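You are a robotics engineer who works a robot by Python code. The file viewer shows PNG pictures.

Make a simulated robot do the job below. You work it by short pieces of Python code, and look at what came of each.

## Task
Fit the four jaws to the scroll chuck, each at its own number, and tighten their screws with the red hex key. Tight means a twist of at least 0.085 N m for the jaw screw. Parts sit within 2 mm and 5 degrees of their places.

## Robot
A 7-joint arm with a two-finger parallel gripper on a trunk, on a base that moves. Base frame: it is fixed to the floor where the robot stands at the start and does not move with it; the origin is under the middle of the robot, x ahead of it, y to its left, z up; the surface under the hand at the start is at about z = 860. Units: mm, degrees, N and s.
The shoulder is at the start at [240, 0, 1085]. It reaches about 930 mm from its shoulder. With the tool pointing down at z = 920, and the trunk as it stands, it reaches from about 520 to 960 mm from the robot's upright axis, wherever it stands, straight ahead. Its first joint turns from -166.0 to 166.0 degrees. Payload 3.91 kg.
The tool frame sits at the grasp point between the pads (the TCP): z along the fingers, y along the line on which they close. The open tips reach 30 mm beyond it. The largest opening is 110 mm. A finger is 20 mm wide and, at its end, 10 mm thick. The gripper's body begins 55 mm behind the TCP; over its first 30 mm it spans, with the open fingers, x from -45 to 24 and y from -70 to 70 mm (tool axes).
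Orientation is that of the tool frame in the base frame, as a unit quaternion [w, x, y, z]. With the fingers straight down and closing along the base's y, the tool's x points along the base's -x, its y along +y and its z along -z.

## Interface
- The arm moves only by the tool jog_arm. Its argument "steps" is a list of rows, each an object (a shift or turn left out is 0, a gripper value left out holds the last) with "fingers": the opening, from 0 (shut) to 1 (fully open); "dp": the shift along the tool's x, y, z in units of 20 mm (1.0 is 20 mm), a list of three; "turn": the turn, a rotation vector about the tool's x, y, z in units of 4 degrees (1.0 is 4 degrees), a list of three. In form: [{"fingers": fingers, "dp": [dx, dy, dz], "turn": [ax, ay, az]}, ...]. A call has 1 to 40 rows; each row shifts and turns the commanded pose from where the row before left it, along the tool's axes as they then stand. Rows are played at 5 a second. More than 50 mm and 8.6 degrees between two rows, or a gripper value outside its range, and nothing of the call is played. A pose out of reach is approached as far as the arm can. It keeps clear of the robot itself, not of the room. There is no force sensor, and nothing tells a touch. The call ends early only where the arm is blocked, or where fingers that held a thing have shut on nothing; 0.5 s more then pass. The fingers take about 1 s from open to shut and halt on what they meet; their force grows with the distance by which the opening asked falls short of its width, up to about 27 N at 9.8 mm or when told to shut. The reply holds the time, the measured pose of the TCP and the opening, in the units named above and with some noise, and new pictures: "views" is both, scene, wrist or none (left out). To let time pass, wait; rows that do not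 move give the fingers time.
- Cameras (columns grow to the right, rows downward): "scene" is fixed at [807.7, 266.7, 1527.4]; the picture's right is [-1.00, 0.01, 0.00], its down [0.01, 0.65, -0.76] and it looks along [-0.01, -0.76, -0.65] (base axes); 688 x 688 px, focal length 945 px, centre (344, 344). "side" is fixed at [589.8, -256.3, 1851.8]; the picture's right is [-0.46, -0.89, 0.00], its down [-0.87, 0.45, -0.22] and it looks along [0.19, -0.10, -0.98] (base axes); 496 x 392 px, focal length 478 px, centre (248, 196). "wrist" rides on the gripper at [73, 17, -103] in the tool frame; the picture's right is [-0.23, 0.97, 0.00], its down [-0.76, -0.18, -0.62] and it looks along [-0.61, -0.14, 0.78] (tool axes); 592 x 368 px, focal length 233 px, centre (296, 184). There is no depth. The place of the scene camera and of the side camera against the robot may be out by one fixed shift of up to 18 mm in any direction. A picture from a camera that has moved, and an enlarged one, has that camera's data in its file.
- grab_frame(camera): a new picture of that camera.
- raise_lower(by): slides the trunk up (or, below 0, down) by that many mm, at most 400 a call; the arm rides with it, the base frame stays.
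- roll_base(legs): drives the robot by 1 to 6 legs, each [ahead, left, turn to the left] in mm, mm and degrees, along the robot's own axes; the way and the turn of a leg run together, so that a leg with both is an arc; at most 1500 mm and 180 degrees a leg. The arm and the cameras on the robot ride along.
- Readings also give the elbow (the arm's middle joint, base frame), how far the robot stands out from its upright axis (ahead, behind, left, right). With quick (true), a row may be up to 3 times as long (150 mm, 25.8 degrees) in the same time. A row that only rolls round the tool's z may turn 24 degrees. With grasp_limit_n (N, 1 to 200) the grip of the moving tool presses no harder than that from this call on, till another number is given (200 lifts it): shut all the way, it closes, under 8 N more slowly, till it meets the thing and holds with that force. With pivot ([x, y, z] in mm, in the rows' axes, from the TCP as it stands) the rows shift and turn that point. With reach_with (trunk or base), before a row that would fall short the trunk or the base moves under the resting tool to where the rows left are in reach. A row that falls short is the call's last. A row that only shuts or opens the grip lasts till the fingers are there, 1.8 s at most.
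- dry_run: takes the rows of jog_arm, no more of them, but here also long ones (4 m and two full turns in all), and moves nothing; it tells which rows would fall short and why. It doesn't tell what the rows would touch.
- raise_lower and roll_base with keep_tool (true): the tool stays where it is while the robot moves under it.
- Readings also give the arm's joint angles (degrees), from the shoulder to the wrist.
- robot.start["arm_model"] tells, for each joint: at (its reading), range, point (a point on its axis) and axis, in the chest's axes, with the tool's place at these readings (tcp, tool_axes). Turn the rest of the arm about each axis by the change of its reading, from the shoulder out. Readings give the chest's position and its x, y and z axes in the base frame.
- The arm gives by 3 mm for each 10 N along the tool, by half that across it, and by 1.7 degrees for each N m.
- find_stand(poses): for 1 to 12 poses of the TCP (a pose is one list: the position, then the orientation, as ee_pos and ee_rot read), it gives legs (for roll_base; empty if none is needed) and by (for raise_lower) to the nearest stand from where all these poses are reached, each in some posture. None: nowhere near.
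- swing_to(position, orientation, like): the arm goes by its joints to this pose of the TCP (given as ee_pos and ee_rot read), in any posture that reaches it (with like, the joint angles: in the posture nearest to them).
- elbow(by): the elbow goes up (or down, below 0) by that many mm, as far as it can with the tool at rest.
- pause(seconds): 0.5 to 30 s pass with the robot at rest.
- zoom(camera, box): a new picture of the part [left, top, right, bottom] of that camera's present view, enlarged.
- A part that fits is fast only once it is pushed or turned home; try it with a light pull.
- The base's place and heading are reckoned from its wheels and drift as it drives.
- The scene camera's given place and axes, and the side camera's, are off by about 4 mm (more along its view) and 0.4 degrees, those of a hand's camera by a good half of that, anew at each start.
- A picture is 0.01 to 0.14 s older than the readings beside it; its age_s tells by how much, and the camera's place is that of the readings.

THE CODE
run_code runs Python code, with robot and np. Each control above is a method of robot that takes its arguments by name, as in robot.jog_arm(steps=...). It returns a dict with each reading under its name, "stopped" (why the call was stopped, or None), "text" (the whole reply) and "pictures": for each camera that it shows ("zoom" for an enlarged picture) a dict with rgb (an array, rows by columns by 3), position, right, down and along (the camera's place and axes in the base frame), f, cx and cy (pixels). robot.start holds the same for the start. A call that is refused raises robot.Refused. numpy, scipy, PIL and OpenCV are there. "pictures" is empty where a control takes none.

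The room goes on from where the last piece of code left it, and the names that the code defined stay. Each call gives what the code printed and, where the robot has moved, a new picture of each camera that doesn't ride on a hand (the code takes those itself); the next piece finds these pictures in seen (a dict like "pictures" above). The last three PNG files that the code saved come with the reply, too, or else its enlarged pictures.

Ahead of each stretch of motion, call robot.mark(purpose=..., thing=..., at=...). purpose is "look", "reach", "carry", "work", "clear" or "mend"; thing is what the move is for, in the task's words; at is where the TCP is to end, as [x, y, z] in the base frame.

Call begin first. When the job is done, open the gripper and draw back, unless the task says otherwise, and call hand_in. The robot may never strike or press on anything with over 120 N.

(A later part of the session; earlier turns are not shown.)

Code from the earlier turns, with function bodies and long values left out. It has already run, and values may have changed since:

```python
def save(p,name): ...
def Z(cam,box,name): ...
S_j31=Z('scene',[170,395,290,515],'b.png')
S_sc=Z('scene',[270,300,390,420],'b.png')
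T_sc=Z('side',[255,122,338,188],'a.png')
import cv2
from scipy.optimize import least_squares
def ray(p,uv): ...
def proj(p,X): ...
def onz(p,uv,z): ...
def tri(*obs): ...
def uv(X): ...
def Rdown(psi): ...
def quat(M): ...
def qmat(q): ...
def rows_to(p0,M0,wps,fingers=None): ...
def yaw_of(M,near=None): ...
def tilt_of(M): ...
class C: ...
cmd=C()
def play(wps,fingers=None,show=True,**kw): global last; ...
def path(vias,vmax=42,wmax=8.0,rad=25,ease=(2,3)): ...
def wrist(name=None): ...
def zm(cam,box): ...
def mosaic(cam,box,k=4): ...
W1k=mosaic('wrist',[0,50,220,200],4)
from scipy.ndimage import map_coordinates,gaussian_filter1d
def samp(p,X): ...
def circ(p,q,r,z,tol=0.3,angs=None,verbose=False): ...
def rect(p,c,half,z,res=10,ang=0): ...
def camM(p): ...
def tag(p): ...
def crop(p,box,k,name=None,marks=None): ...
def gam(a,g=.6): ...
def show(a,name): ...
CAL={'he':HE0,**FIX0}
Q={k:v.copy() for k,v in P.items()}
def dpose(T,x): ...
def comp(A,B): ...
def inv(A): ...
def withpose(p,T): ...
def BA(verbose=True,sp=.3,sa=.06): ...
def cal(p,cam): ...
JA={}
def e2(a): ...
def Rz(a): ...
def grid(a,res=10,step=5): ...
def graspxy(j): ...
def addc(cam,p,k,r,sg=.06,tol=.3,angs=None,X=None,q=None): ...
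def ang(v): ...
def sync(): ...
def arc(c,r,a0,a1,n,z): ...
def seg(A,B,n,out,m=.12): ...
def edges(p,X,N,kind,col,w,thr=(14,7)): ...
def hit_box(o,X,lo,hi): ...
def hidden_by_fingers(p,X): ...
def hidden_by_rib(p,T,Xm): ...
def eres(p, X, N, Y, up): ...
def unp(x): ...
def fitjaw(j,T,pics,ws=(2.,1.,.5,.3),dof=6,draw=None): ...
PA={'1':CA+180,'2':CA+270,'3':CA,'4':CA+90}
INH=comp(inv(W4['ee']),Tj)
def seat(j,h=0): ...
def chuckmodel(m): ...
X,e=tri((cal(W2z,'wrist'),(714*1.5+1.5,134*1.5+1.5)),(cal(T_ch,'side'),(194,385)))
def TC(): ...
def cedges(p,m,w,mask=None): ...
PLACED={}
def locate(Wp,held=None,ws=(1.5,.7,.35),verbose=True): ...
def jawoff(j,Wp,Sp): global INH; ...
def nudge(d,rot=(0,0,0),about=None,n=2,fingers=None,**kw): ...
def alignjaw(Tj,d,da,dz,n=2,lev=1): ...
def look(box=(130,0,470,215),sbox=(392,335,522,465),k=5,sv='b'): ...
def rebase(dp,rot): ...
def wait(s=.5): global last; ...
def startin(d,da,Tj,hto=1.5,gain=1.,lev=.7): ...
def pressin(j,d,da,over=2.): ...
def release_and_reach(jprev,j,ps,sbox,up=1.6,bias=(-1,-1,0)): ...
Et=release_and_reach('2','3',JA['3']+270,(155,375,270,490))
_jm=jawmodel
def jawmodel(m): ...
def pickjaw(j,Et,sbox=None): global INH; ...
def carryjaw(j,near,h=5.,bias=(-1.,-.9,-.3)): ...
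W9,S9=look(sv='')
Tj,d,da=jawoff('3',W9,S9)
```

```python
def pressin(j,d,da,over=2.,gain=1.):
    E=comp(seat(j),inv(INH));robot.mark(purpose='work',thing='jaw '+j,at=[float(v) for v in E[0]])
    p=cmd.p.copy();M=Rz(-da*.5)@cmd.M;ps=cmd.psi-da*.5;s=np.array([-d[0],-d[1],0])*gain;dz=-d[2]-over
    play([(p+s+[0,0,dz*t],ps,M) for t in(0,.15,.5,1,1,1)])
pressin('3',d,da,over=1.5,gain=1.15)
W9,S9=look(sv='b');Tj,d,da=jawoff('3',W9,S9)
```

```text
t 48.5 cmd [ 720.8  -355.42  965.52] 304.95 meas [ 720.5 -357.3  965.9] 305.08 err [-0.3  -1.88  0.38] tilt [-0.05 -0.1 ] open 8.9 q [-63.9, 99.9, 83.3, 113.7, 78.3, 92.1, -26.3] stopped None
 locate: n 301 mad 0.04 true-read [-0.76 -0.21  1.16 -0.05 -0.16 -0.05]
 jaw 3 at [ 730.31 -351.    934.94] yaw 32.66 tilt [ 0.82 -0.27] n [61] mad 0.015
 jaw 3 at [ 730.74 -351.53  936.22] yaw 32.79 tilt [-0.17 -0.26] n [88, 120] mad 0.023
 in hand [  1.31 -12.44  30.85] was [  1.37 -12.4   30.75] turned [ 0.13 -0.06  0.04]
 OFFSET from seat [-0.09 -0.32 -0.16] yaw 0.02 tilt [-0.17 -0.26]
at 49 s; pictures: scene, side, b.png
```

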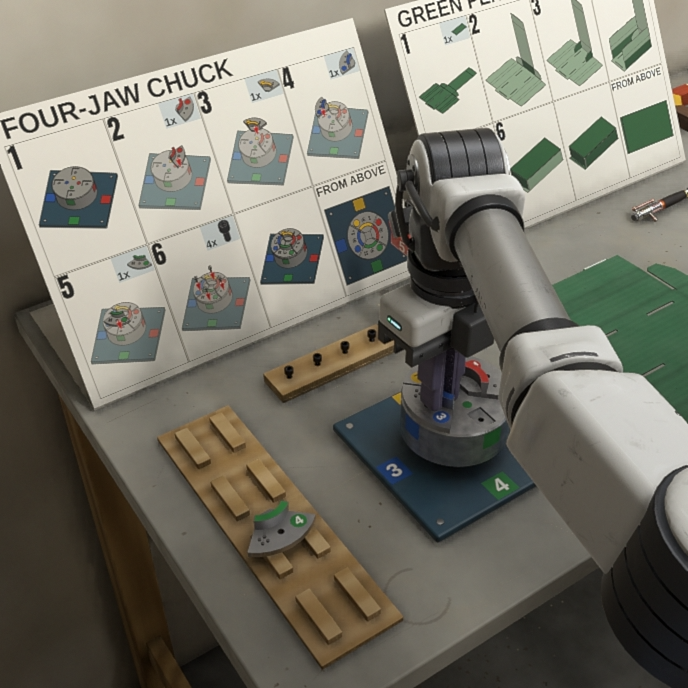

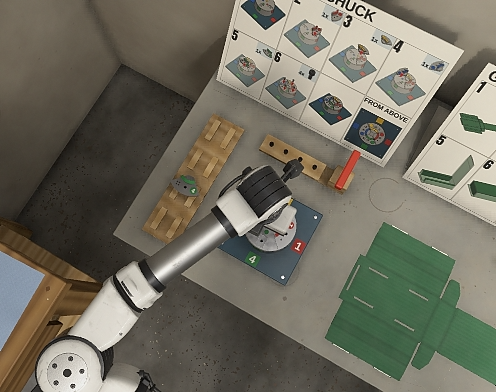

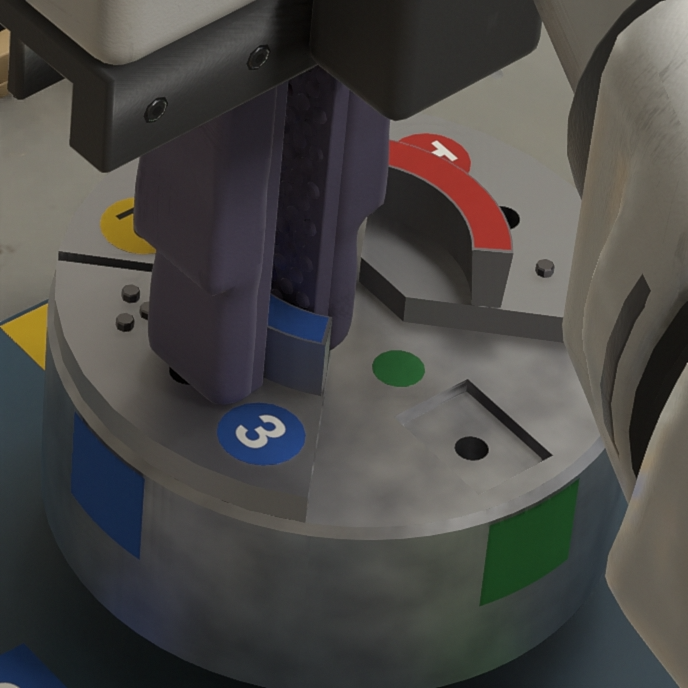

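```python
PLACED['3']=Tj
def release_and_reach(jprev,j,ps,sbox,up=(0,.4,1.7),bias=(-1.2,-1.5,-.5)):
    robot.mark(purpose='clear',thing='jaw '+jprev,at=[float(cmd.p[0]),float(cmd.p[1]),995])
    p=cmd.p+up;play([(p,cmd.psi,cmd.M)]*2,fingers=[None,24/110])
    g=graspxy(j)
    robot.mark(purpose='reach',thing='jaw '+j,at=[float(g[0]),float(g[1]),913]);g=g-np.array(bias)
    c=cmd.p.copy()
    w=path([(c[0],c[1],1010,cmd.psi),(g[0],g[1],990,ps),(g[0],g[1],932,ps)],rad=22,vmax=36,ease=(2,4));print(len(w))
    play(w+[w[-1]]*2)
    Wp,Sp=look(sbox=sbox,sv='b')
    T0=fitjaw(j,(Q[f'j{j}h'],Rz(JA[j])),[cal(Sp,'scene')],dof=3)
    T=fitjaw(j,T0,[cal(Wp,'wrist')]);rel=comp(inv(Wp['ee']),T)
    Et=comp(T0,inv(rel));print('true tcp',Et[0],Et[0]-cmd.p,tilt_of(Et[1]),yaw_of(Et[1],ps));return Et
Et=release_and_reach('3','4',JA['4']+90,(230,475,345,590))
```

```text
t 49.4 cmd [ 720.8  -355.02  967.22] 304.95 meas [ 718.4 -358.6  966. ] 305.08 err [-2.4  -3.58 -1.22] tilt [-0.15 -0.05] open 23.9 q [-64.0, 99.9, 83.3, 113.9, 78.3, 92.0, -26.4] stopped None
17
t 53.3 cmd [ 871.42 -264.57  932.  ] 214.7 meas [ 869.2 -266.7  930.2] 214.69 err [-2.22 -2.13 -1.8 ] tilt [-0.14  0.08] open 23.8 q [-65.4, 93.1, 85.9, 88.6, 86.8, 94.3, 91.3] stopped None
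 jaw 4 at [ 863.05 -255.77  880.59] yaw 124.72 tilt [0. 0.] n [156] mad 0.03
 jaw 4 at [ 863.81 -256.05  880.07] yaw 124.85 tilt [-0.2  -0.05] n [185] mad 0.014
true tcp [ 868.59 -266.39  930.71] [-2.83 -1.82 -1.29] [-0.35  0.02] 214.55785768338464
at 53 s; pictures: scene, side, b.png
```

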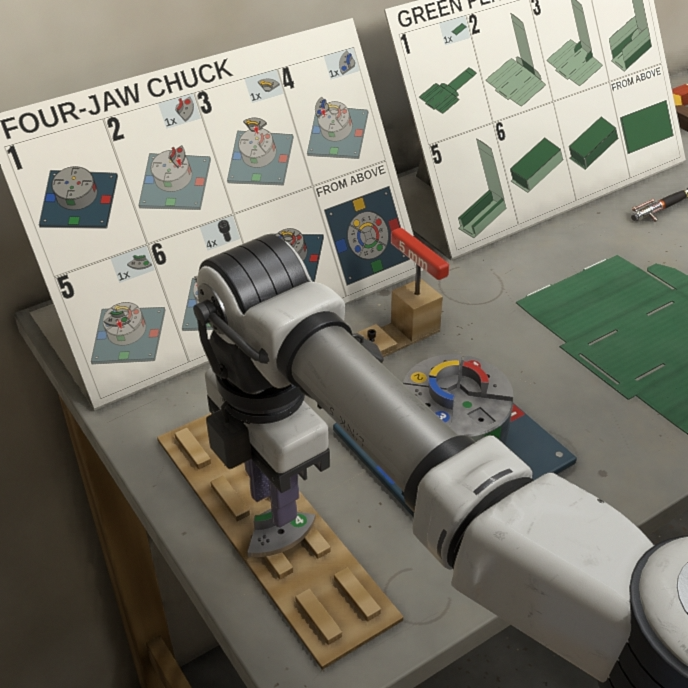

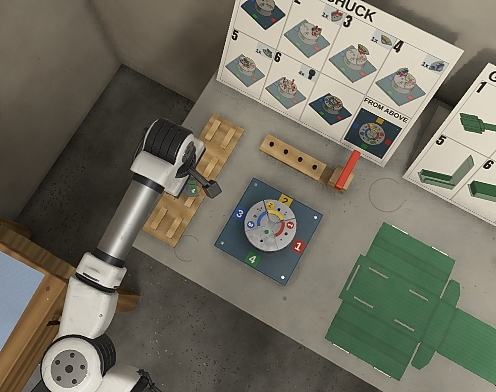

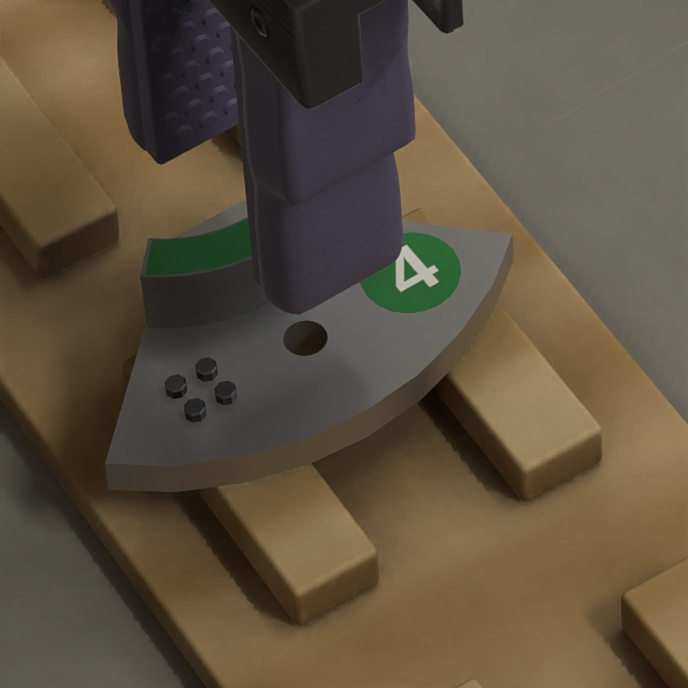

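```python
rebase([-2.2,-1.9,-1.2],[0,0,0])
def pickjaw(j,Et,sbox=None):
    global INH
    g=graspxy(j);d=np.array([g[0],g[1],913.0])-Et[0];c=cmd.p+d
    w=path([(*c,cmd.psi)],vmax=12,ease=(1,2));play(w+[w[-1]],fingers=[None]*len(w)+[0])
    Wp,Sp=look(box=(215,50,375,200),sbox=sbox,k=6,sv='')
    T=(Q[f'j{j}h'],Rz(JA[j]));T=fitjaw(j,T,[cal(Sp,'scene')],dof=3)
    Tj=fitjaw(j,T,[cal(Wp,'wrist')],ws=(2,1),dof=3)
    Tj=fitjaw(j,Tj,[cal(Wp,'wrist')],ws=(.6,.5,.3));INH=comp(inv(Wp['ee']),Tj);print(INH[0],yaw_of(INH[1]),'true-cmd',comp(T,inv(INH))[0]-cmd.p)
pickjaw('4',Et,sbox=(230,475,345,590))
Tt=zm('side',[228,192,311,258]);St=zm('scene',(392,335,522,465));save(Tt,'a.png')
for j in '123':
    PLACED[j]=fitjaw(j,seat(j),[cal(Tt,'side'),cal(St,'scene')],ws=(1,.5,.3));print(PLACED[j][0]-seat(j)[0])
```

```text
t 55.1 cmd [ 870.85 -266.16  913.09] 214.7 meas [ 871.8 -266.3  912.5] 214.55 err [ 0.95 -0.14 -0.59] tilt [-0.14  0.08] open 9.1 q [-65.1, 91.9, 87.2, 88.1, 88.0, 93.0, 91.7] stopped None
 jaw 4 at [ 863.25 -257.29  880.59] yaw 127.04 tilt [0. 0.] n [133] mad 0.032
 jaw 4 at [ 863.01 -256.96  880.59] yaw 126.8 tilt [0. 0.] n [83] mad 0.047
 jaw 4 at [ 863.35 -256.67  879.63] yaw 127.06 tilt [ 0.38 -0.68] n [145] mad 0.014
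[ 1.46 12.64 32.9 ] 87.49241538903026 true-cmd [ 0.63 -0.38  0.54]
 jaw 1 at [ 671.85 -388.85  936.35] yaw 212.6 tilt [0.09 0.03] n [221, 145] mad 0.014
[-0.4   0.01 -0.03]
 jaw 2 at [ 720.32 -399.54  936.35] yaw 302.51 tilt [-0.09  0.06] n [221, 189] mad 0.014
[-0.09 -0.24 -0.03]
 jaw 3 at [ 730.72 -351.56  936.35] yaw 32.85 tilt [-0.09 -0.  ] n [220, 213] mad 0.028
[-0.13 -0.39 -0.03]
at 55 s; pictures: scene, side, n.png, a.png
```

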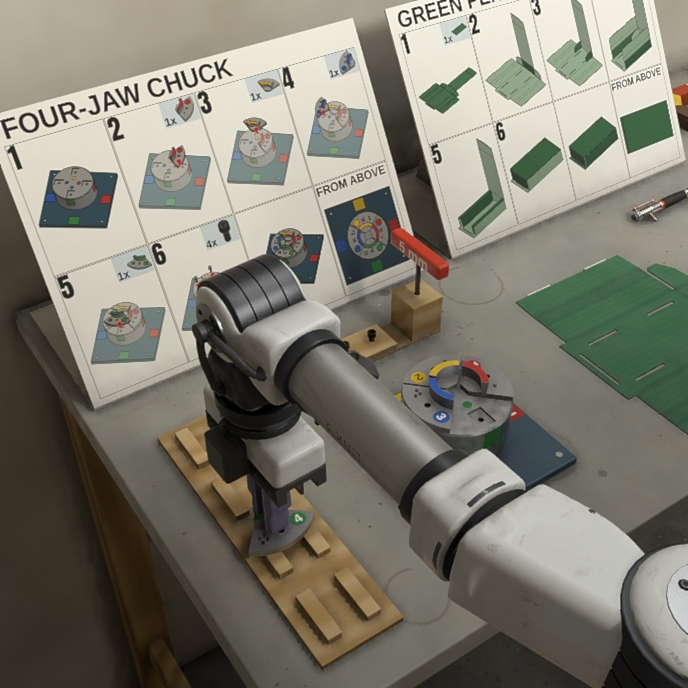

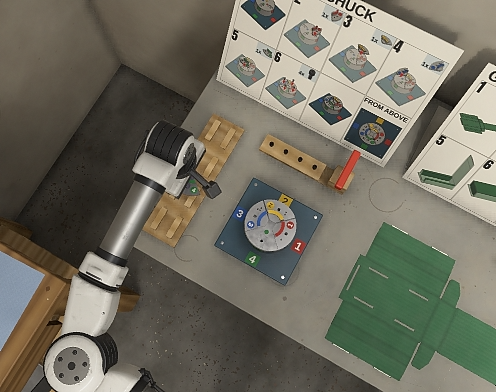

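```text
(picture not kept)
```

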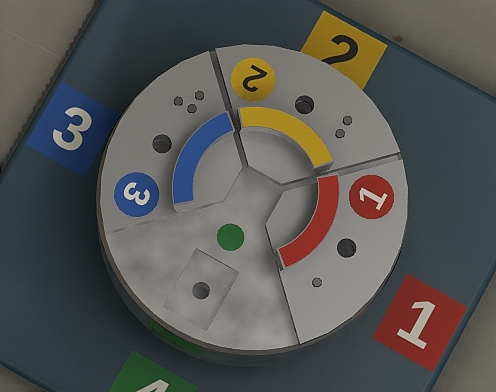

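```python
carryjaw('4',213,bias=(.4,.3,.3))
W9,S9=look(sv='b');Tj,d,da=jawoff('4',W9,S9)
```

```text
to [ 690.32 -350.94  974.28] 210.25881736345076 [ 0.19 -0.62]
12
t 58.2 cmd [ 689.92 -351.24  973.98] 210.26 meas [ 691.5 -352.6  975. ] 210.49 err [ 1.58 -1.36  1.02] tilt [0.02 0.36] open 9.0 q [-65.3, 97.5, 79.6, 118.8, 78.5, 95.6, 64.2] stopped None
 locate: n 284 mad 0.013 true-read [ 0.33  1.06 -0.27 -0.08  0.09 -0.14]
 jaw 4 at [ 684.14 -341.25  941.93] yaw 122.83 tilt [ 0.28 -0.85] n [144] mad 0.014
 jaw 4 at [ 684.19 -341.24  941.85] yaw 122.8 tilt [ 0.17 -0.81] n [143, 125] mad 0.028
 in hand [ 1.43 12.6  32.94] was [ 1.46 12.64 32.9 ] turned [ 0.12 -0.03  0.06]
 OFFSET from seat [ 1.47 -0.37  5.47] yaw 0.03 tilt [ 0.17 -0.81]
at 58 s; pictures: scene, side, b.png
```

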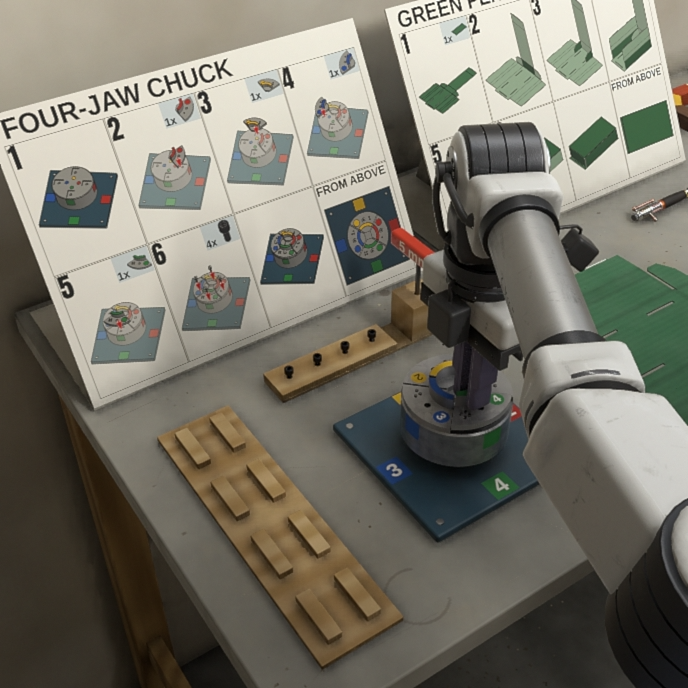

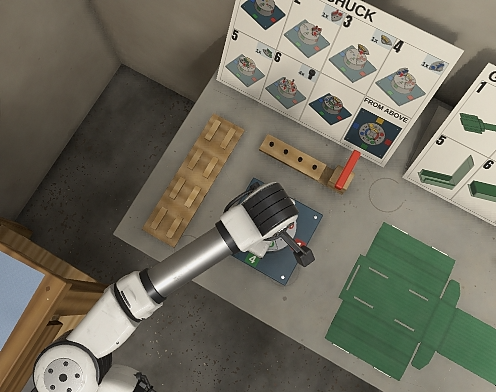

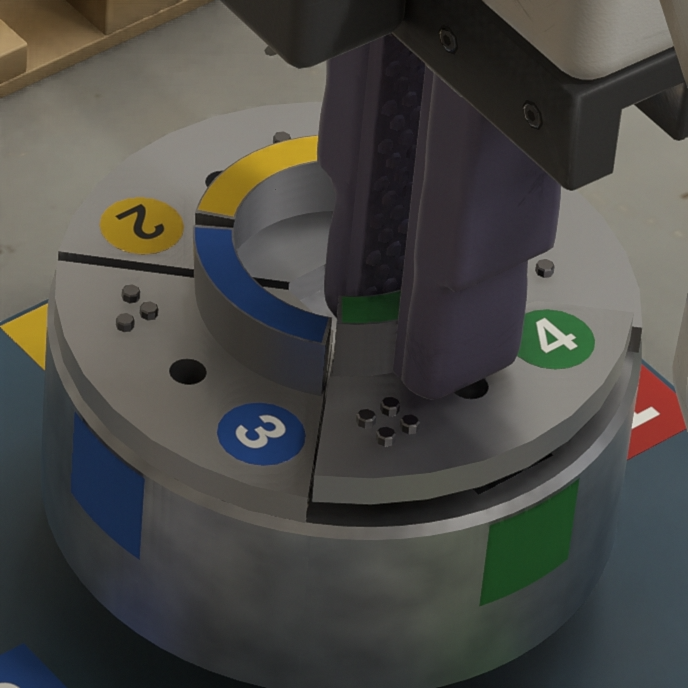

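```python
startin(d,da,Tj,hto=1.8,gain=.9,lev=.7)
W9,S9=look(sv='');Tj,d,da=jawoff('4',W9,S9)
```

```text
t 59.3 cmd [ 688.51 -350.5   970.42] 210.22 meas [ 689.1 -350.4  968.1] 210.38 err [ 0.59  0.1  -2.32] tilt [-0.08 -0.14] open 9.0 q [-65.6, 97.0, 80.0, 119.4, 78.9, 95.0, 64.1] stopped None
 locate: n 290 mad 0.013 true-read [ 1.32 -0.77  2.   -0.02  0.05 -0.03]
 jaw 4 at [ 682.7  -341.11  937.23] yaw 122.81 tilt [ 0.31 -0.48] n [143] mad 0.016
 jaw 4 at [ 682.73 -341.1   937.16] yaw 122.78 tilt [ 0.31 -0.42] n [142, 112] mad 0.026
 in hand [ 1.43 12.61 32.93] was [ 1.43 12.6  32.94] turned [-0.08  0.04  0.02]
 OFFSET from seat [-0.   -0.29  0.78] yaw 0.01 tilt [ 0.31 -0.42]
at 59 s; pictures: scene, side, n.png
```

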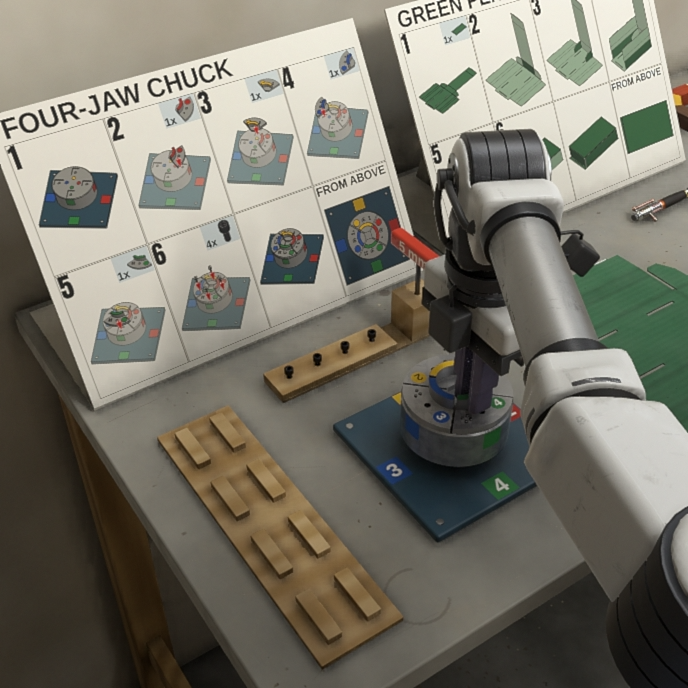

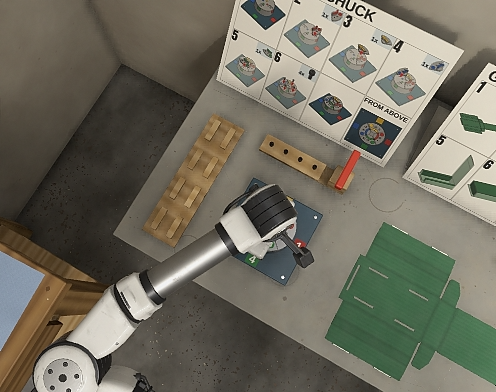

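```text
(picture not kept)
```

```python
pressin('4',d,da,over=2,gain=1.2)
W9,S9=look(sv='b');Tj,d,da=jawoff('4',W9,S9)
Ss=zm('scene',[272,300,387,415]);pc=cal(Ss,'scene')
show(gam(np.hstack([crop(Ss,tuple(np.r_[proj(pc,Q[k])-[45,35],proj(pc,Q[k])+[45,85]].round().astype(int)),4) for k in['s1','s2','s3','s4']]),.5),'a.png')
show(gam(np.hstack([grid(rect(pc,Q[k],8,Q[k][2],22,0),22,1) for k in['s1','s2','s3','s4']]),.45),'c.png')
print([Q[k] for k in['s1','s2','s3','s4','srackBR','srackFL']])
```

```text
t 60.6 cmd [ 688.51 -350.15  967.64] 210.22 meas [ 689.4 -351.3  967.9] 210.38 err [ 0.89 -1.15  0.26] tilt [ 0.12 -0.44] open 9.0 q [-65.9, 96.9, 80.0, 119.6, 79.2, 94.8, 64.2] stopped None
 locate: n 287 mad 0.013 true-read [ 0.8   0.77  1.47  0.08  0.13 -0.06]
 jaw 4 at [ 682.58 -340.63  936.42] yaw 122.78 tilt [ 0.11 -0.09] n [143] mad 0.015
 jaw 4 at [ 682.61 -340.62  936.37] yaw 122.74 tilt [0.04 0.  ] n [143, 126] mad 0.017
 in hand [ 1.44 12.56 32.94] was [ 1.43 12.61 32.93] turned [ 0.26 -0.02  0.01]
 OFFSET from seat [-0.08  0.13 -0.01] yaw -0.03 tilt [0.04 0.  ]
[array([ 861.61, -462.18,  884.03]), array([ 832.15, -481.1 ,  884.02]), array([ 802.87, -499.94,  884.02]), array([ 773.72, -518.85,  884.03]), array([ 767.75, -545.55,  872.75]), array([ 866.97, -434.73,  872.89])]
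at 61 s; pictures: scene, side, b.png, a.png, c.png
```

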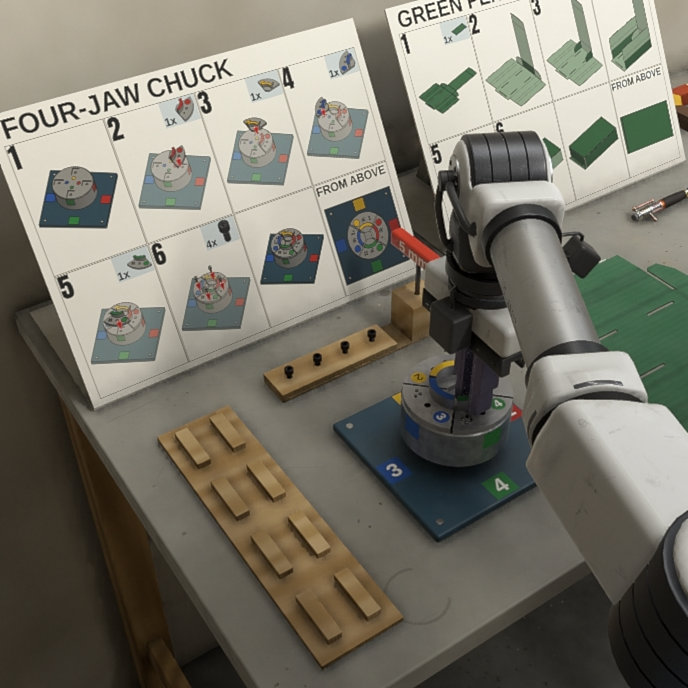

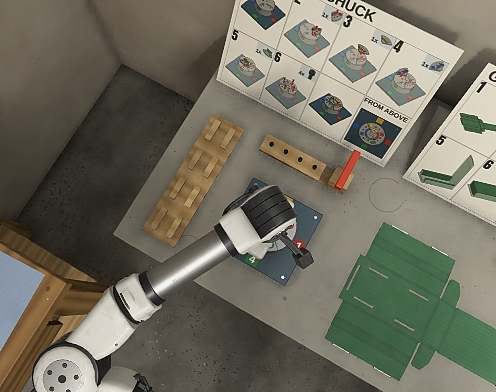

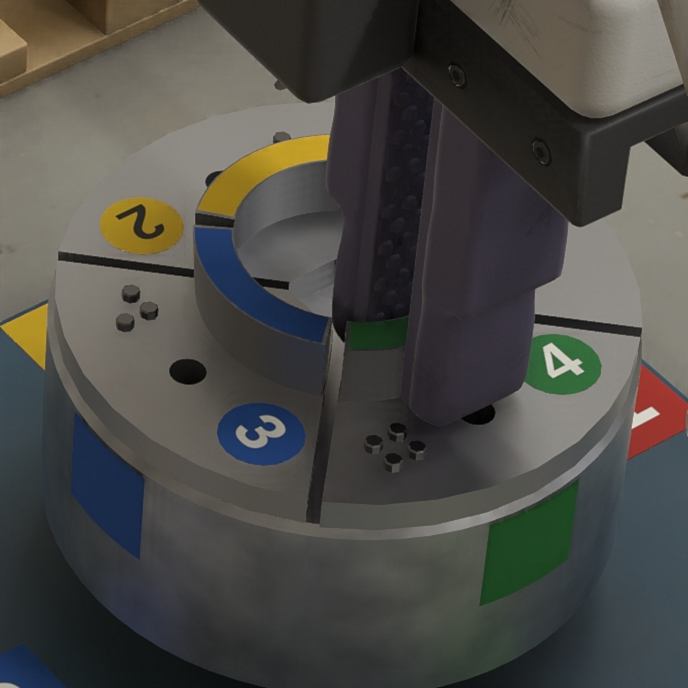

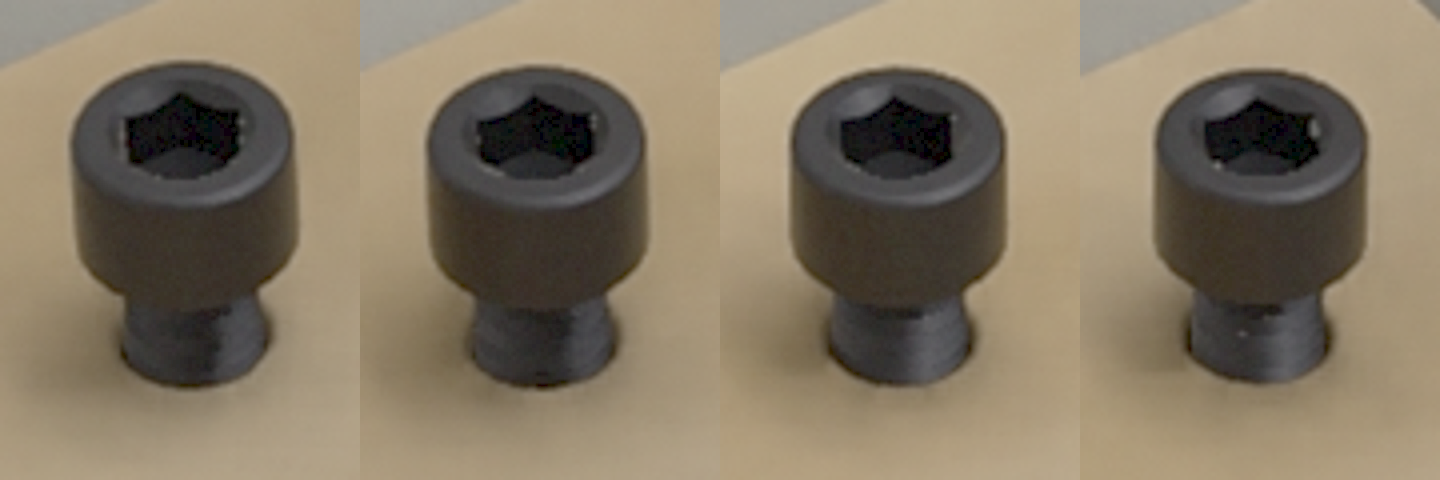

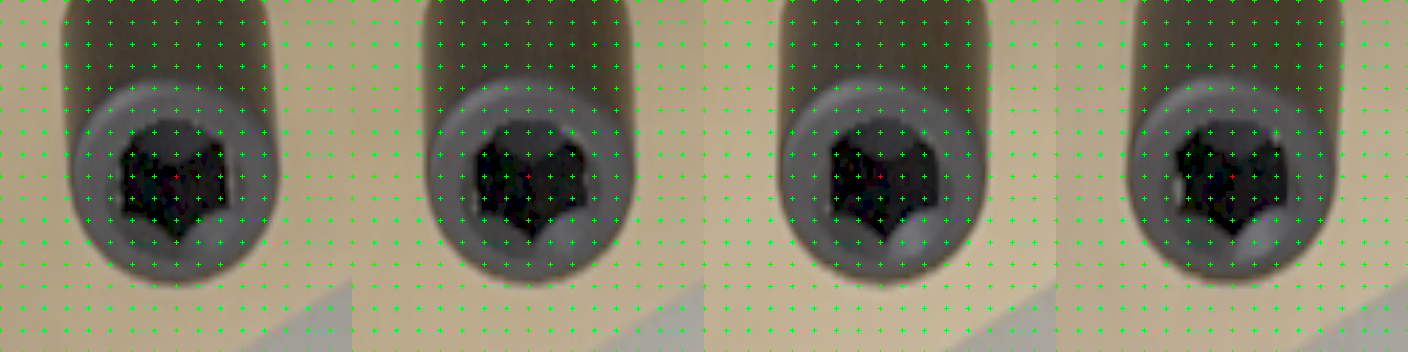

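```python
PLACED['4']=Tj
Z('scene',[205,210,245,250],'c.png')
rebase([1.,-.1,0],[0,0,0])
robot.mark(purpose='clear',thing='jaw 4',at=[float(cmd.p[0]),float(cmd.p[1]),995])
p=cmd.p+[0,0,1.5];play([(p,cmd.psi,cmd.M)]*2,fingers=[None,20/110])
ps=PA['1'];g=Q['s4']+5*e2(ps)
robot.mark(purpose='reach',thing='jaw screw',at=[float(g[0]),float(g[1]),908.7])
c=cmd.p.copy()
w=path([(c[0],c[1],1008,cmd.psi),(g[0],g[1],1002,ps),(g[0],g[1],924,ps)],rad=22,vmax=36,ease=(2,4));print(len(w))
play(w+[w[-1]]*2)
Wp,Sp=look(box=(130,0,470,215),sbox=(290,190,480,380),sv='ab')
```

```text
t 61.5 cmd [ 689.51 -350.25  969.14] 210.22 meas [ 689.4 -351.2  967.8] 210.38 err [-0.11 -0.95 -1.34] tilt [-0.02 -0.36] open 19.9 q [-65.9, 96.9, 80.0, 119.6, 79.1, 94.9, 64.2] stopped None
12
t 64.4 cmd [ 769.51 -521.55  924.  ] 212.77 meas [ 771.4 -521.3  922.9] 213.1 err [ 1.89  0.25 -1.1 ] tilt [-0.07  0.22] open 19.9 q [-36.3, 95.5, 89.6, 85.7, 84.5, 91.0, 66.9] stopped None
at 64 s; pictures: scene, side, c.png, a.png, b.png
```

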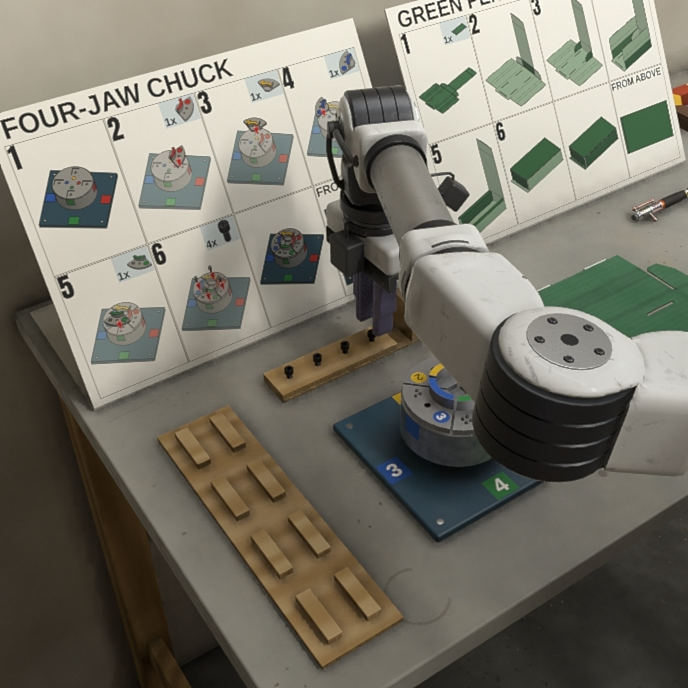

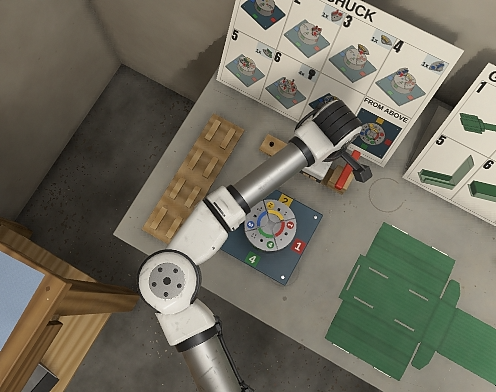

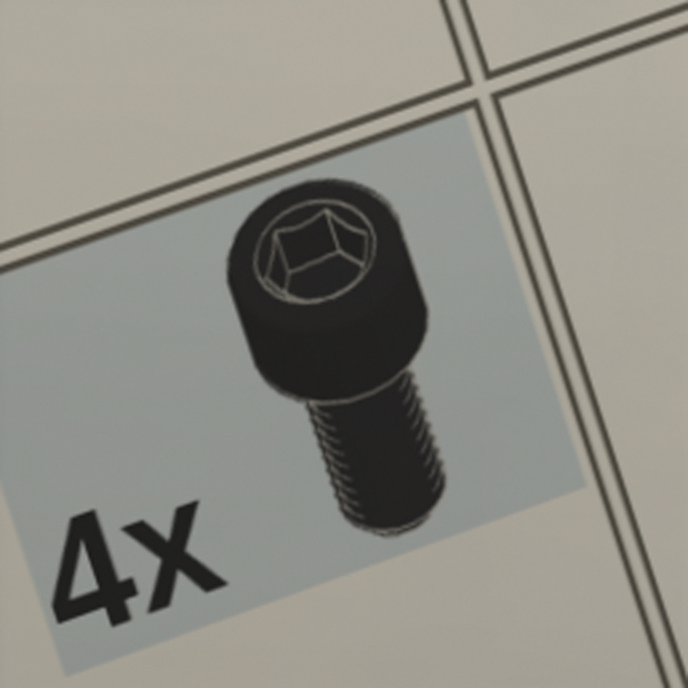

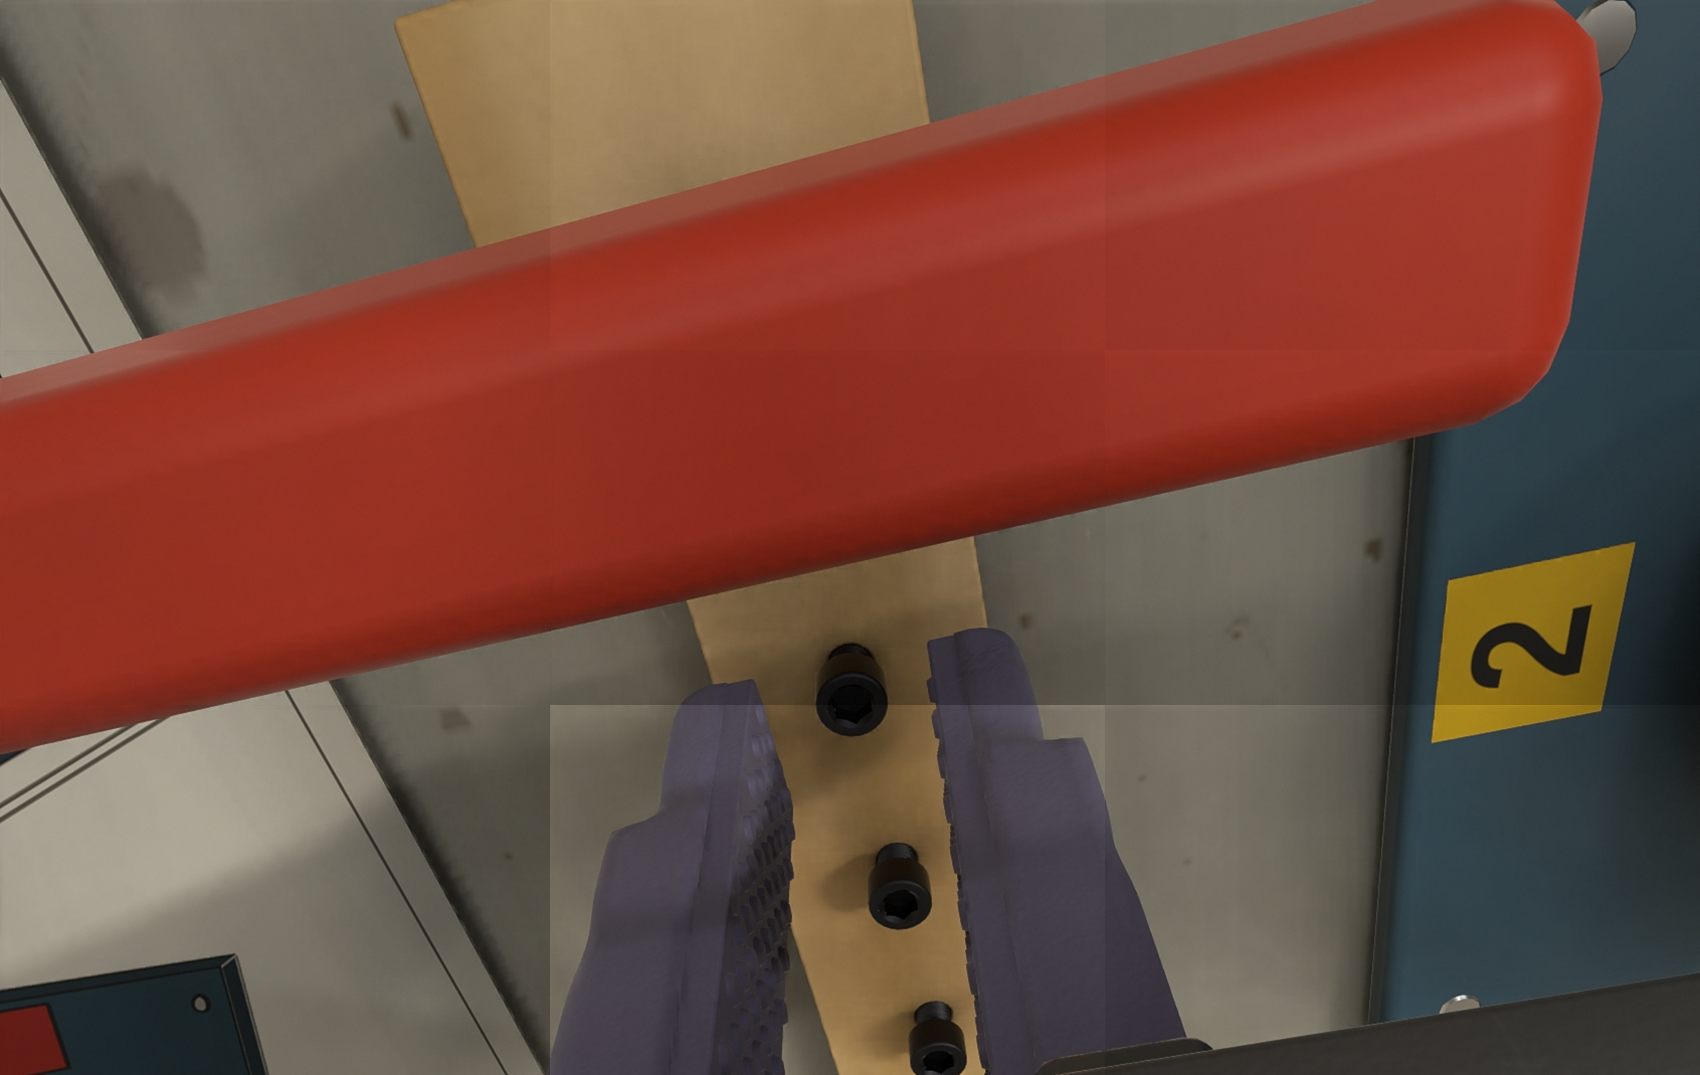

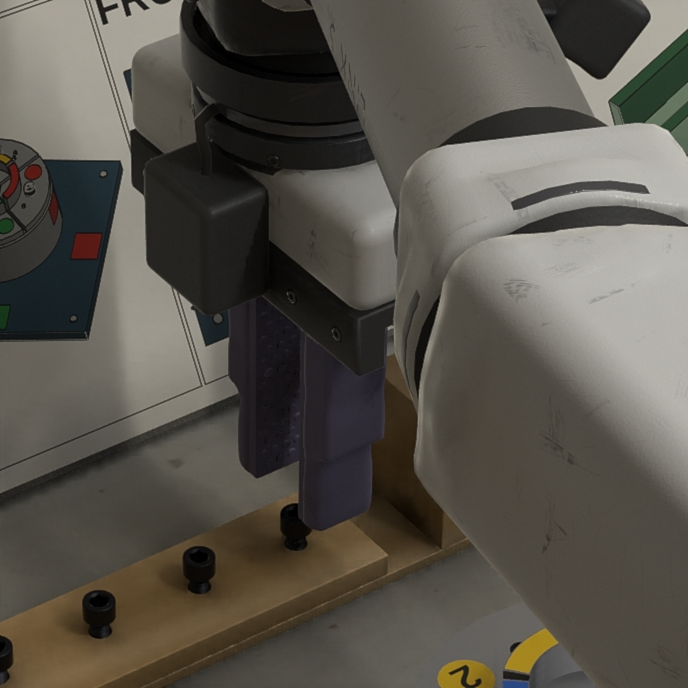

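```python
pc=cal(Sp,'scene');o,dv=ray(pc,(600,78));E=Sp['ee']
for yt in(0,15,35):
    t=(yt-(E[1].T@(o-E[0]))[1])/(E[1].T@dv)[1];print('housing low corner in tool axes',E[1].T@(o+t*dv-E[0]))
SM=dict(hr=4.75,hh=6.3,e=.45,sr=2.95,L=19.,ch=.6)
_A=np.radians(np.arange(0,360,3));_C=np.stack([np.cos(_A),np.sin(_A),0*_A],1)
def rings(L): return np.vstack([_C*r+[0,0,z] for z,r in L])
def screwparts(m,tip=True):
    e=m['e'];head=rings([(0,m['hr']-e),(-.3*e,m['hr']-.3*e),(-e,m['hr']),(-m['hh']+e*.6,m['hr']),(-m['hh'],m['hr']-e*.6)])
    sh=rings([(-m['hh'],m['sr']),(-m['L']+m['ch'],m['sr']),(-m['L'],m['sr']-m['ch'])])
    return [head,sh] if tip else [head]
def outline(p,T,parts,step=.45):
    """outline points: pairs of model indices with a blend, image normal"""
    out=[];polys=[]
    for Pm in parts:
        q=proj(p,T[0]+Pm@T[1].T);h=cv2.convexHull(q.astype(np.float32),returnPoints=False).ravel();polys.append((q,h))
    sc=p['f']/((T[0]-p['position'])@p['along'])
    for k,(q,h) in enumerate(polys):
        a=q[h];b=np.roll(a,-1,0);l=np.linalg.norm(b-a,axis=1);s=np.r_[0,np.cumsum(l)];c=a.mean(0)
        for t in np.arange(0,s[-1],step*sc):
            i=min(np.searchsorted(s,t,'right')-1,len(l)-1);f=(t-s[i])/l[i];d=(b[i]-a[i])/l[i];n=np.array([d[1],-d[0]]);n*=np.sign(n@(a[i]-c));u=a[i]+f*(b[i]-a[i])
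            if any(cv2.pointPolygonTest(q2[h2].astype(np.float32),(float(u[0]),float(u[1])),True)>-.5*sc for k2,(q2,h2) in enumerate(polys) if k2!=k): continue
            out.append((k,h[i],h[(i+1)%len(h)],f,u,n))
    return out,sc
def sil_obs(p,T,parts,w,thr=5,hide=None,sign=1):
    out,sc=outline(p,T,parts);U_=np.array([o[4] for o in out]);N=np.array([o[5] for o in out])
    X=np.array([parts[o[0]][o[1]]*(1-o[3])+parts[o[0]][o[2]]*o[3] for o in out])@T[1].T+T[0]
    t=np.linspace(-w,w,int(2*w/.025)+1);q=U_[:,None]+N[:,None]*t[None,:,None]*sc-.5;im=np.asarray(p['rgb']).astype(np.float32)[...,:2].mean(2)
    g=sign*gaussian_filter1d(map_coordinates(im,[q[...,1],q[...,0]],order=1,mode='nearest'),4,axis=1,order=1)/.025*.3;i=g.argmax(1)
    ok=(g.max(1)>thr)&(i>1)&(i<len(t)-2)
    if 'ee' in p:
        Xo=X+(N[:,:1]*p['right']+N[:,1:]*p['down'])*.1;ok&=~hidden_by_fingers(p,p['position']+(Xo-p['position'])*1.3)
    if hide is not None: ok&=~hide(p,X)
    return [(o[0],o[1],o[2],o[3],o[4]+o[5]*t[ii]*sc,o[5]) for o,ii,k in zip(out,i,ok) if k],sc
def sil_res(p,T,parts,obs,sc):
    if not obs: return np.zeros(0)
    X=np.array([parts[o[0]][o[1]]*(1-o[3])+parts[o[0]][o[2]]*o[3] for o in obs])@T[1].T+T[0]
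    return ((proj(p,X)-np.array([o[4] for o in obs]))*np.array([o[5] for o in obs])).sum(1)/sc
def fitscrew(T,pics,tip=False,free=(),ws=(1.5,.8,.4,.3),tilt=.3,pos=(5,5,5),hide=None,draw=None):
    m=dict(SM);Tp=T;x=np.r_[np.zeros(5),[m[k] for k in free]]
    for w in ws:
        D=[(p,*sil_obs(p,T,screwparts(m,tip),w,hide=hide)) for p in pics]
        def res(x):
            U=dpose(Tp,np.r_[x[:5],0]);pp=screwparts({**m,**dict(zip(free,x[5:]))},tip)
            return np.concatenate([sil_res(p,U,pp,o,sc) for p,o,sc in D]+[x[:3]/pos*.05,np.repeat(x[3:5]/tilt*.02,6),(x[5:]-[SM[k] for k in free])*.01])
        s=least_squares(res,x,loss='cauchy',f_scale=w/4);x=s.x;T=dpose(Tp,np.r_[x[:5],0]);m.update(zip(free,x[5:]))
    print(' screw top',T[0],'tilt',tilt_of(T[1]),{k:round(float(m[k]),2) for k in free},'n',[len(d[1]) for d in D],'mad',round(float(np.median(abs(s.fun))),3))
    if draw:
        ims=[]
        for p,o,sc in D:
            c=proj(p,T[0]-T[1][:,2]*8);b=np.r_[c-14*sc,c+14*sc].round().astype(int);b[2:]=b[:2]+int(28*sc);k=560/(b[2]-b[0]);a=gam(crop(p,tuple(b),k),.55)
            for u in outline(p,T,screwparts(m,tip),.9)[0]: cv2.circle(a,tuple(((u[4]-b[:2])*k).astype(int).tolist()),1,(0,255,0),-1)
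            ims.append(cv2.resize(a,(560,560)))
        show(np.hstack(ims),draw)
    return T,m
I3=np.eye(3)
for k in['s4','s3','s2']:
    fitscrew((Q[k],I3),[cal(S_sc,'scene'),cal(T_sc,'side'),cal(W1k,'wrist')],free=('hr','hh','e'),draw='a.png' if k=='s4' else None)
for k in['s4','s3']:
    T,_=fitscrew((Q[k],I3),[cal(Wp,'wrist')],pos=(5,5,.2),ws=(3,1.5,.7,.3));print(T[0]-Q[k],E[1].T@(T[0]-E[0]))
X=onz(pc,(257,479),893);print('pad corner (scene)',E[1].T@(X-E[0]))
```

```text
housing low corner in tool axes [103.44   0.   -73.95]
housing low corner in tool axes [ 90.05  15.   -86.65]
housing low corner in tool axes [  72.2    35.   -103.57]
Traceback (most recent call last):
  File "code50", line 58, in <module>
    fitscrew((Q[k],I3),[cal(S_sc,'scene'),cal(T_sc,'side'),cal(W1k,'wrist')],free=('hr','hh','e'),draw='a.png' if k=='s4' else None)
    ~~~~~~~~^^^^^^^^^^^^^^^^^^^^^^^^^^^^^^^^^^^^^^^^^^^^^^^^^^^^^^^^^^^^^^^^^^^^^^^^^^^^^^^^^^^^^^^^^^^^^^^^^^^^^^^^^^^^^^^^^^^^^^^^
  File "code50", line 42, in fitscrew
    D=[(p,*sil_obs(p,T,screwparts(m,tip),w,hide=hide)) for p in pics]
           ~~~~~~~^^^^^^^^^^^^^^^^^^^^^^^^^^^^^^^^^^^
  File "code50", line 32, in sil_obs
    Xo=X+(N[:,:1]*p['right']+N[:,1:]*p['down'])*.1;ok&=~hidden_by_fingers(p,p['position']+(Xo-p['position'])*1.3)
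                                                        ~~~~~~~~~~~~~~~~~^^^^^^^^^^^^^^^^^^^^^^^^^^^^^^^^^^^^^^^^
  File "code21", line 30, in hidden_by_fingers
    E=p['ee'];o=E[1].T@(p['position']-E[0]);Y=(X-E[0])@E[1];h=p['open']/2
                                                              ~^^^^^^^^
KeyError: 'open'
at 64 s; pictures: none, as the robot has not moved
```

```python
W1k['open']=66.3
for k in['s4','s3','s2']:
    T,m=fitscrew((Q[k],I3),[cal(S_sc,'scene'),cal(T_sc,'side')],free=('hr','hh','e'),draw='a.png' if k=='s4' else None)
for k in['s4','s3']:
    T,_=fitscrew((Q[k],I3),[cal(Wp,'wrist')],pos=(5,5,.02),ws=(3,1.5,.7,.3),draw='b.png' if k=='s4' else None);print(T[0]-Q[k],E[1].T@(T[0]-E[0]))
X=onz(pc,(257,479),893);print('pad corner (scene)',E[1].T@(X-E[0]))
```

```text
screw top [ 773.71 -518.79  884.47] tilt [-0.   -0.16] {'hr': 4.83, 'hh': 6.25, 'e': 0.5} n [68, 67] mad 0.019
 screw top [ 803.02 -499.93  884.48] tilt [ 0.08 -0.16] {'hr': 4.83, 'hh': 6.26, 'e': 0.48} n [67, 68] mad 0.02
 screw top [ 832.29 -481.09  884.59] tilt [-0.04 -0.31] {'hr': 4.84, 'hh': 6.48, 'e': 0.69} n [67, 67] mad 0.021
 screw top [ 773.02 -521.01  884.03] tilt [0.27 0.18] {} n [60] mad 0.022
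[-0.69 -2.16  0.  ] [-1.47 -0.79 38.87]
 screw top [ 802.13 -502.18  884.03] tilt [ 0.17 -0.04] {} n [69] mad 0.019
[-0.73 -2.24  0.01] [-36.14  -0.92  38.91]
pad corner (scene) [ -9.81 -10.39  29.87]
at 64 s; pictures: a.png, b.png
```

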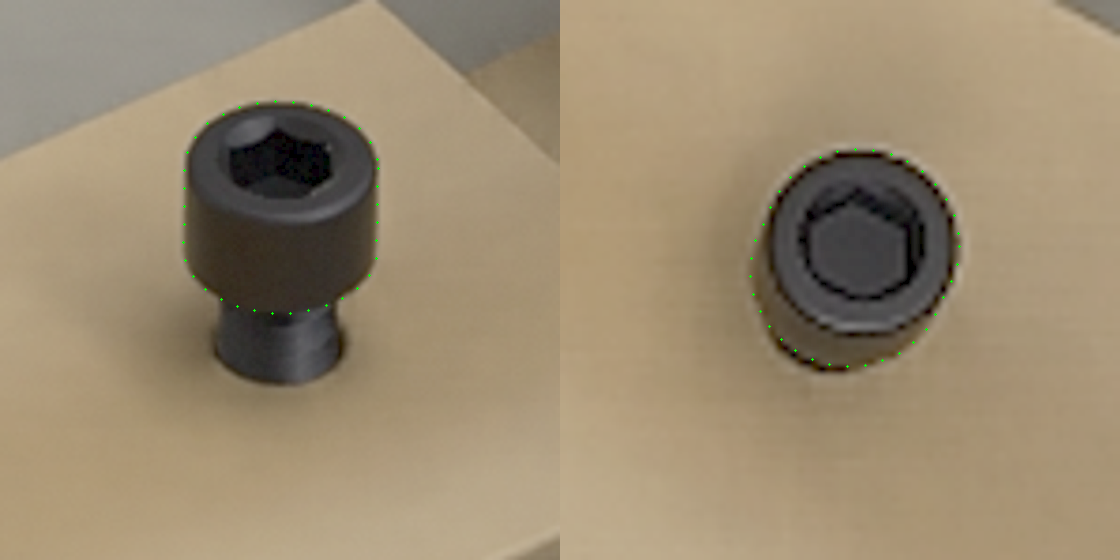

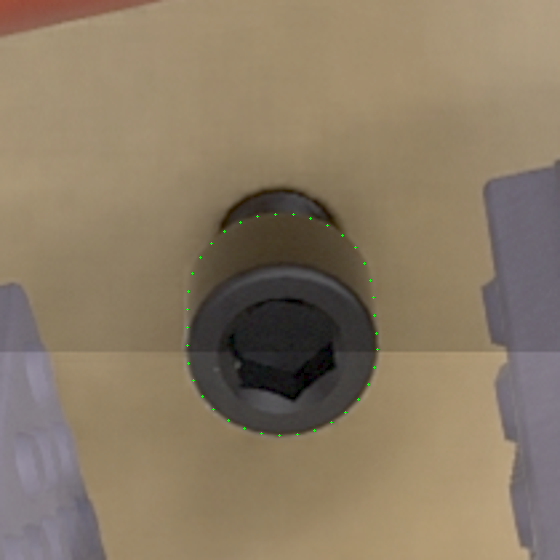

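```python
SM.update(hr=4.83,hh=6.27,e=.5)
SQ={k:fitscrew((Q[k],I3),[cal(S_sc,'scene'),cal(T_sc,'side')],tilt=.05)[0][0] for k in['s1','s2','s3','s4']}
def fingerparts(op):
    h=op/2+.7;return [np.array([[x,s*y,z] for x in(-9.7,9.7) for y in(h,h+3) for z in(0,30)]) for s in(1,-1)]
def tcp_at_rack(Wp,ks,Sp=None,corner=None,sgn=(-1,-1)):
    E=(Wp['ee'][0]*.5+cmd.p*.5,Wp['ee'][1]);p=withpose(Wp,comp(E,CAL['he']));p['ee']=E;rays=[]
    for k in ks:
        T,_=fitscrew((SQ[k],I3),[p],pos=(5,5,.02),ws=(3,1.5,.7,.3),tilt=.05);d=T[0]-p['position'];rays.append((k,d/np.linalg.norm(d)))
    def res(x):
        o=[np.cross(SQ[k]-(p['position']+x),d)/.1 for k,d in rays]+[x/1.]
        if corner is not None:
            c,dv=ray(cal(Sp,'scene'),corner);o.append(np.cross(E[0]+x+E[1]@[sgn[0]*9.7,sgn[1]*(Wp['open']/2+.75),30]-c,dv)/.3)
        return np.concatenate(o)
    s=least_squares(res,np.zeros(3));Et=(E[0]+s.x,E[1]);print(' true tcp',Et[0],'-cmd',Et[0]-cmd.p,'screw in tool',Et[1].T@(SQ[ks[0]]-Et[0]),'cost',round(s.cost,1));return Et
Et=tcp_at_rack(Wp,['s4','s3'],Sp,(257,479))
def pickscrew(k,Et,xo,depth=5.3):
    tgt=SQ[k]-Rdown(cmd.psi)@[xo,0,30-depth];c=cmd.p+tgt-Et[0];print(' move',tgt-Et[0])
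    w=path([(c[0],c[1],c[2]+6,cmd.psi),(*c,cmd.psi)],vmax=9,ease=(1,2),rad=4);play(w+[w[-1]]*2)
pickscrew('s4',Et,-5)
Wp,Sp=look(box=(240,90,360,215),sbox=(310,270,425,385),k=6,sv='ab')
```

```text
screw top [ 861.57 -462.21  884.47] tilt [ 0. -0.] {} n [69, 67] mad 0.017
 screw top [ 832.28 -481.07  884.48] tilt [-0.   -0.01] {} n [67, 67] mad 0.017
 screw top [ 803.01 -499.93  884.48] tilt [ 0.   -0.01] {} n [67, 68] mad 0.016
 screw top [ 773.72 -518.79  884.48] tilt [-0.   -0.01] {} n [68, 68] mad 0.017
 screw top [ 772.07 -521.15  884.48] tilt [-0. -0.] {} n [62] mad 0.02
 screw top [ 801.24 -502.3   884.47] tilt [-0. -0.] {} n [69] mad 0.018
 true tcp [ 771.57 -519.34  924.42] -cmd [2.06 2.22 0.42] screw in tool [-2.05 -0.87 39.94] cost 3.9
 move [ -2.06  -2.16 -15.24]
t 65.7 cmd [ 767.46 -523.71  908.76] 212.77 meas [ 767.1 -524.4  908. ] 213.1 err [-0.36 -0.69 -0.76] tilt [-0.07  0.22] open 19.9 q [-35.8, 94.4, 90.6, 85.9, 85.4, 89.9, 66.3] stopped None
at 66 s; pictures: scene, side, a.png, b.png
```

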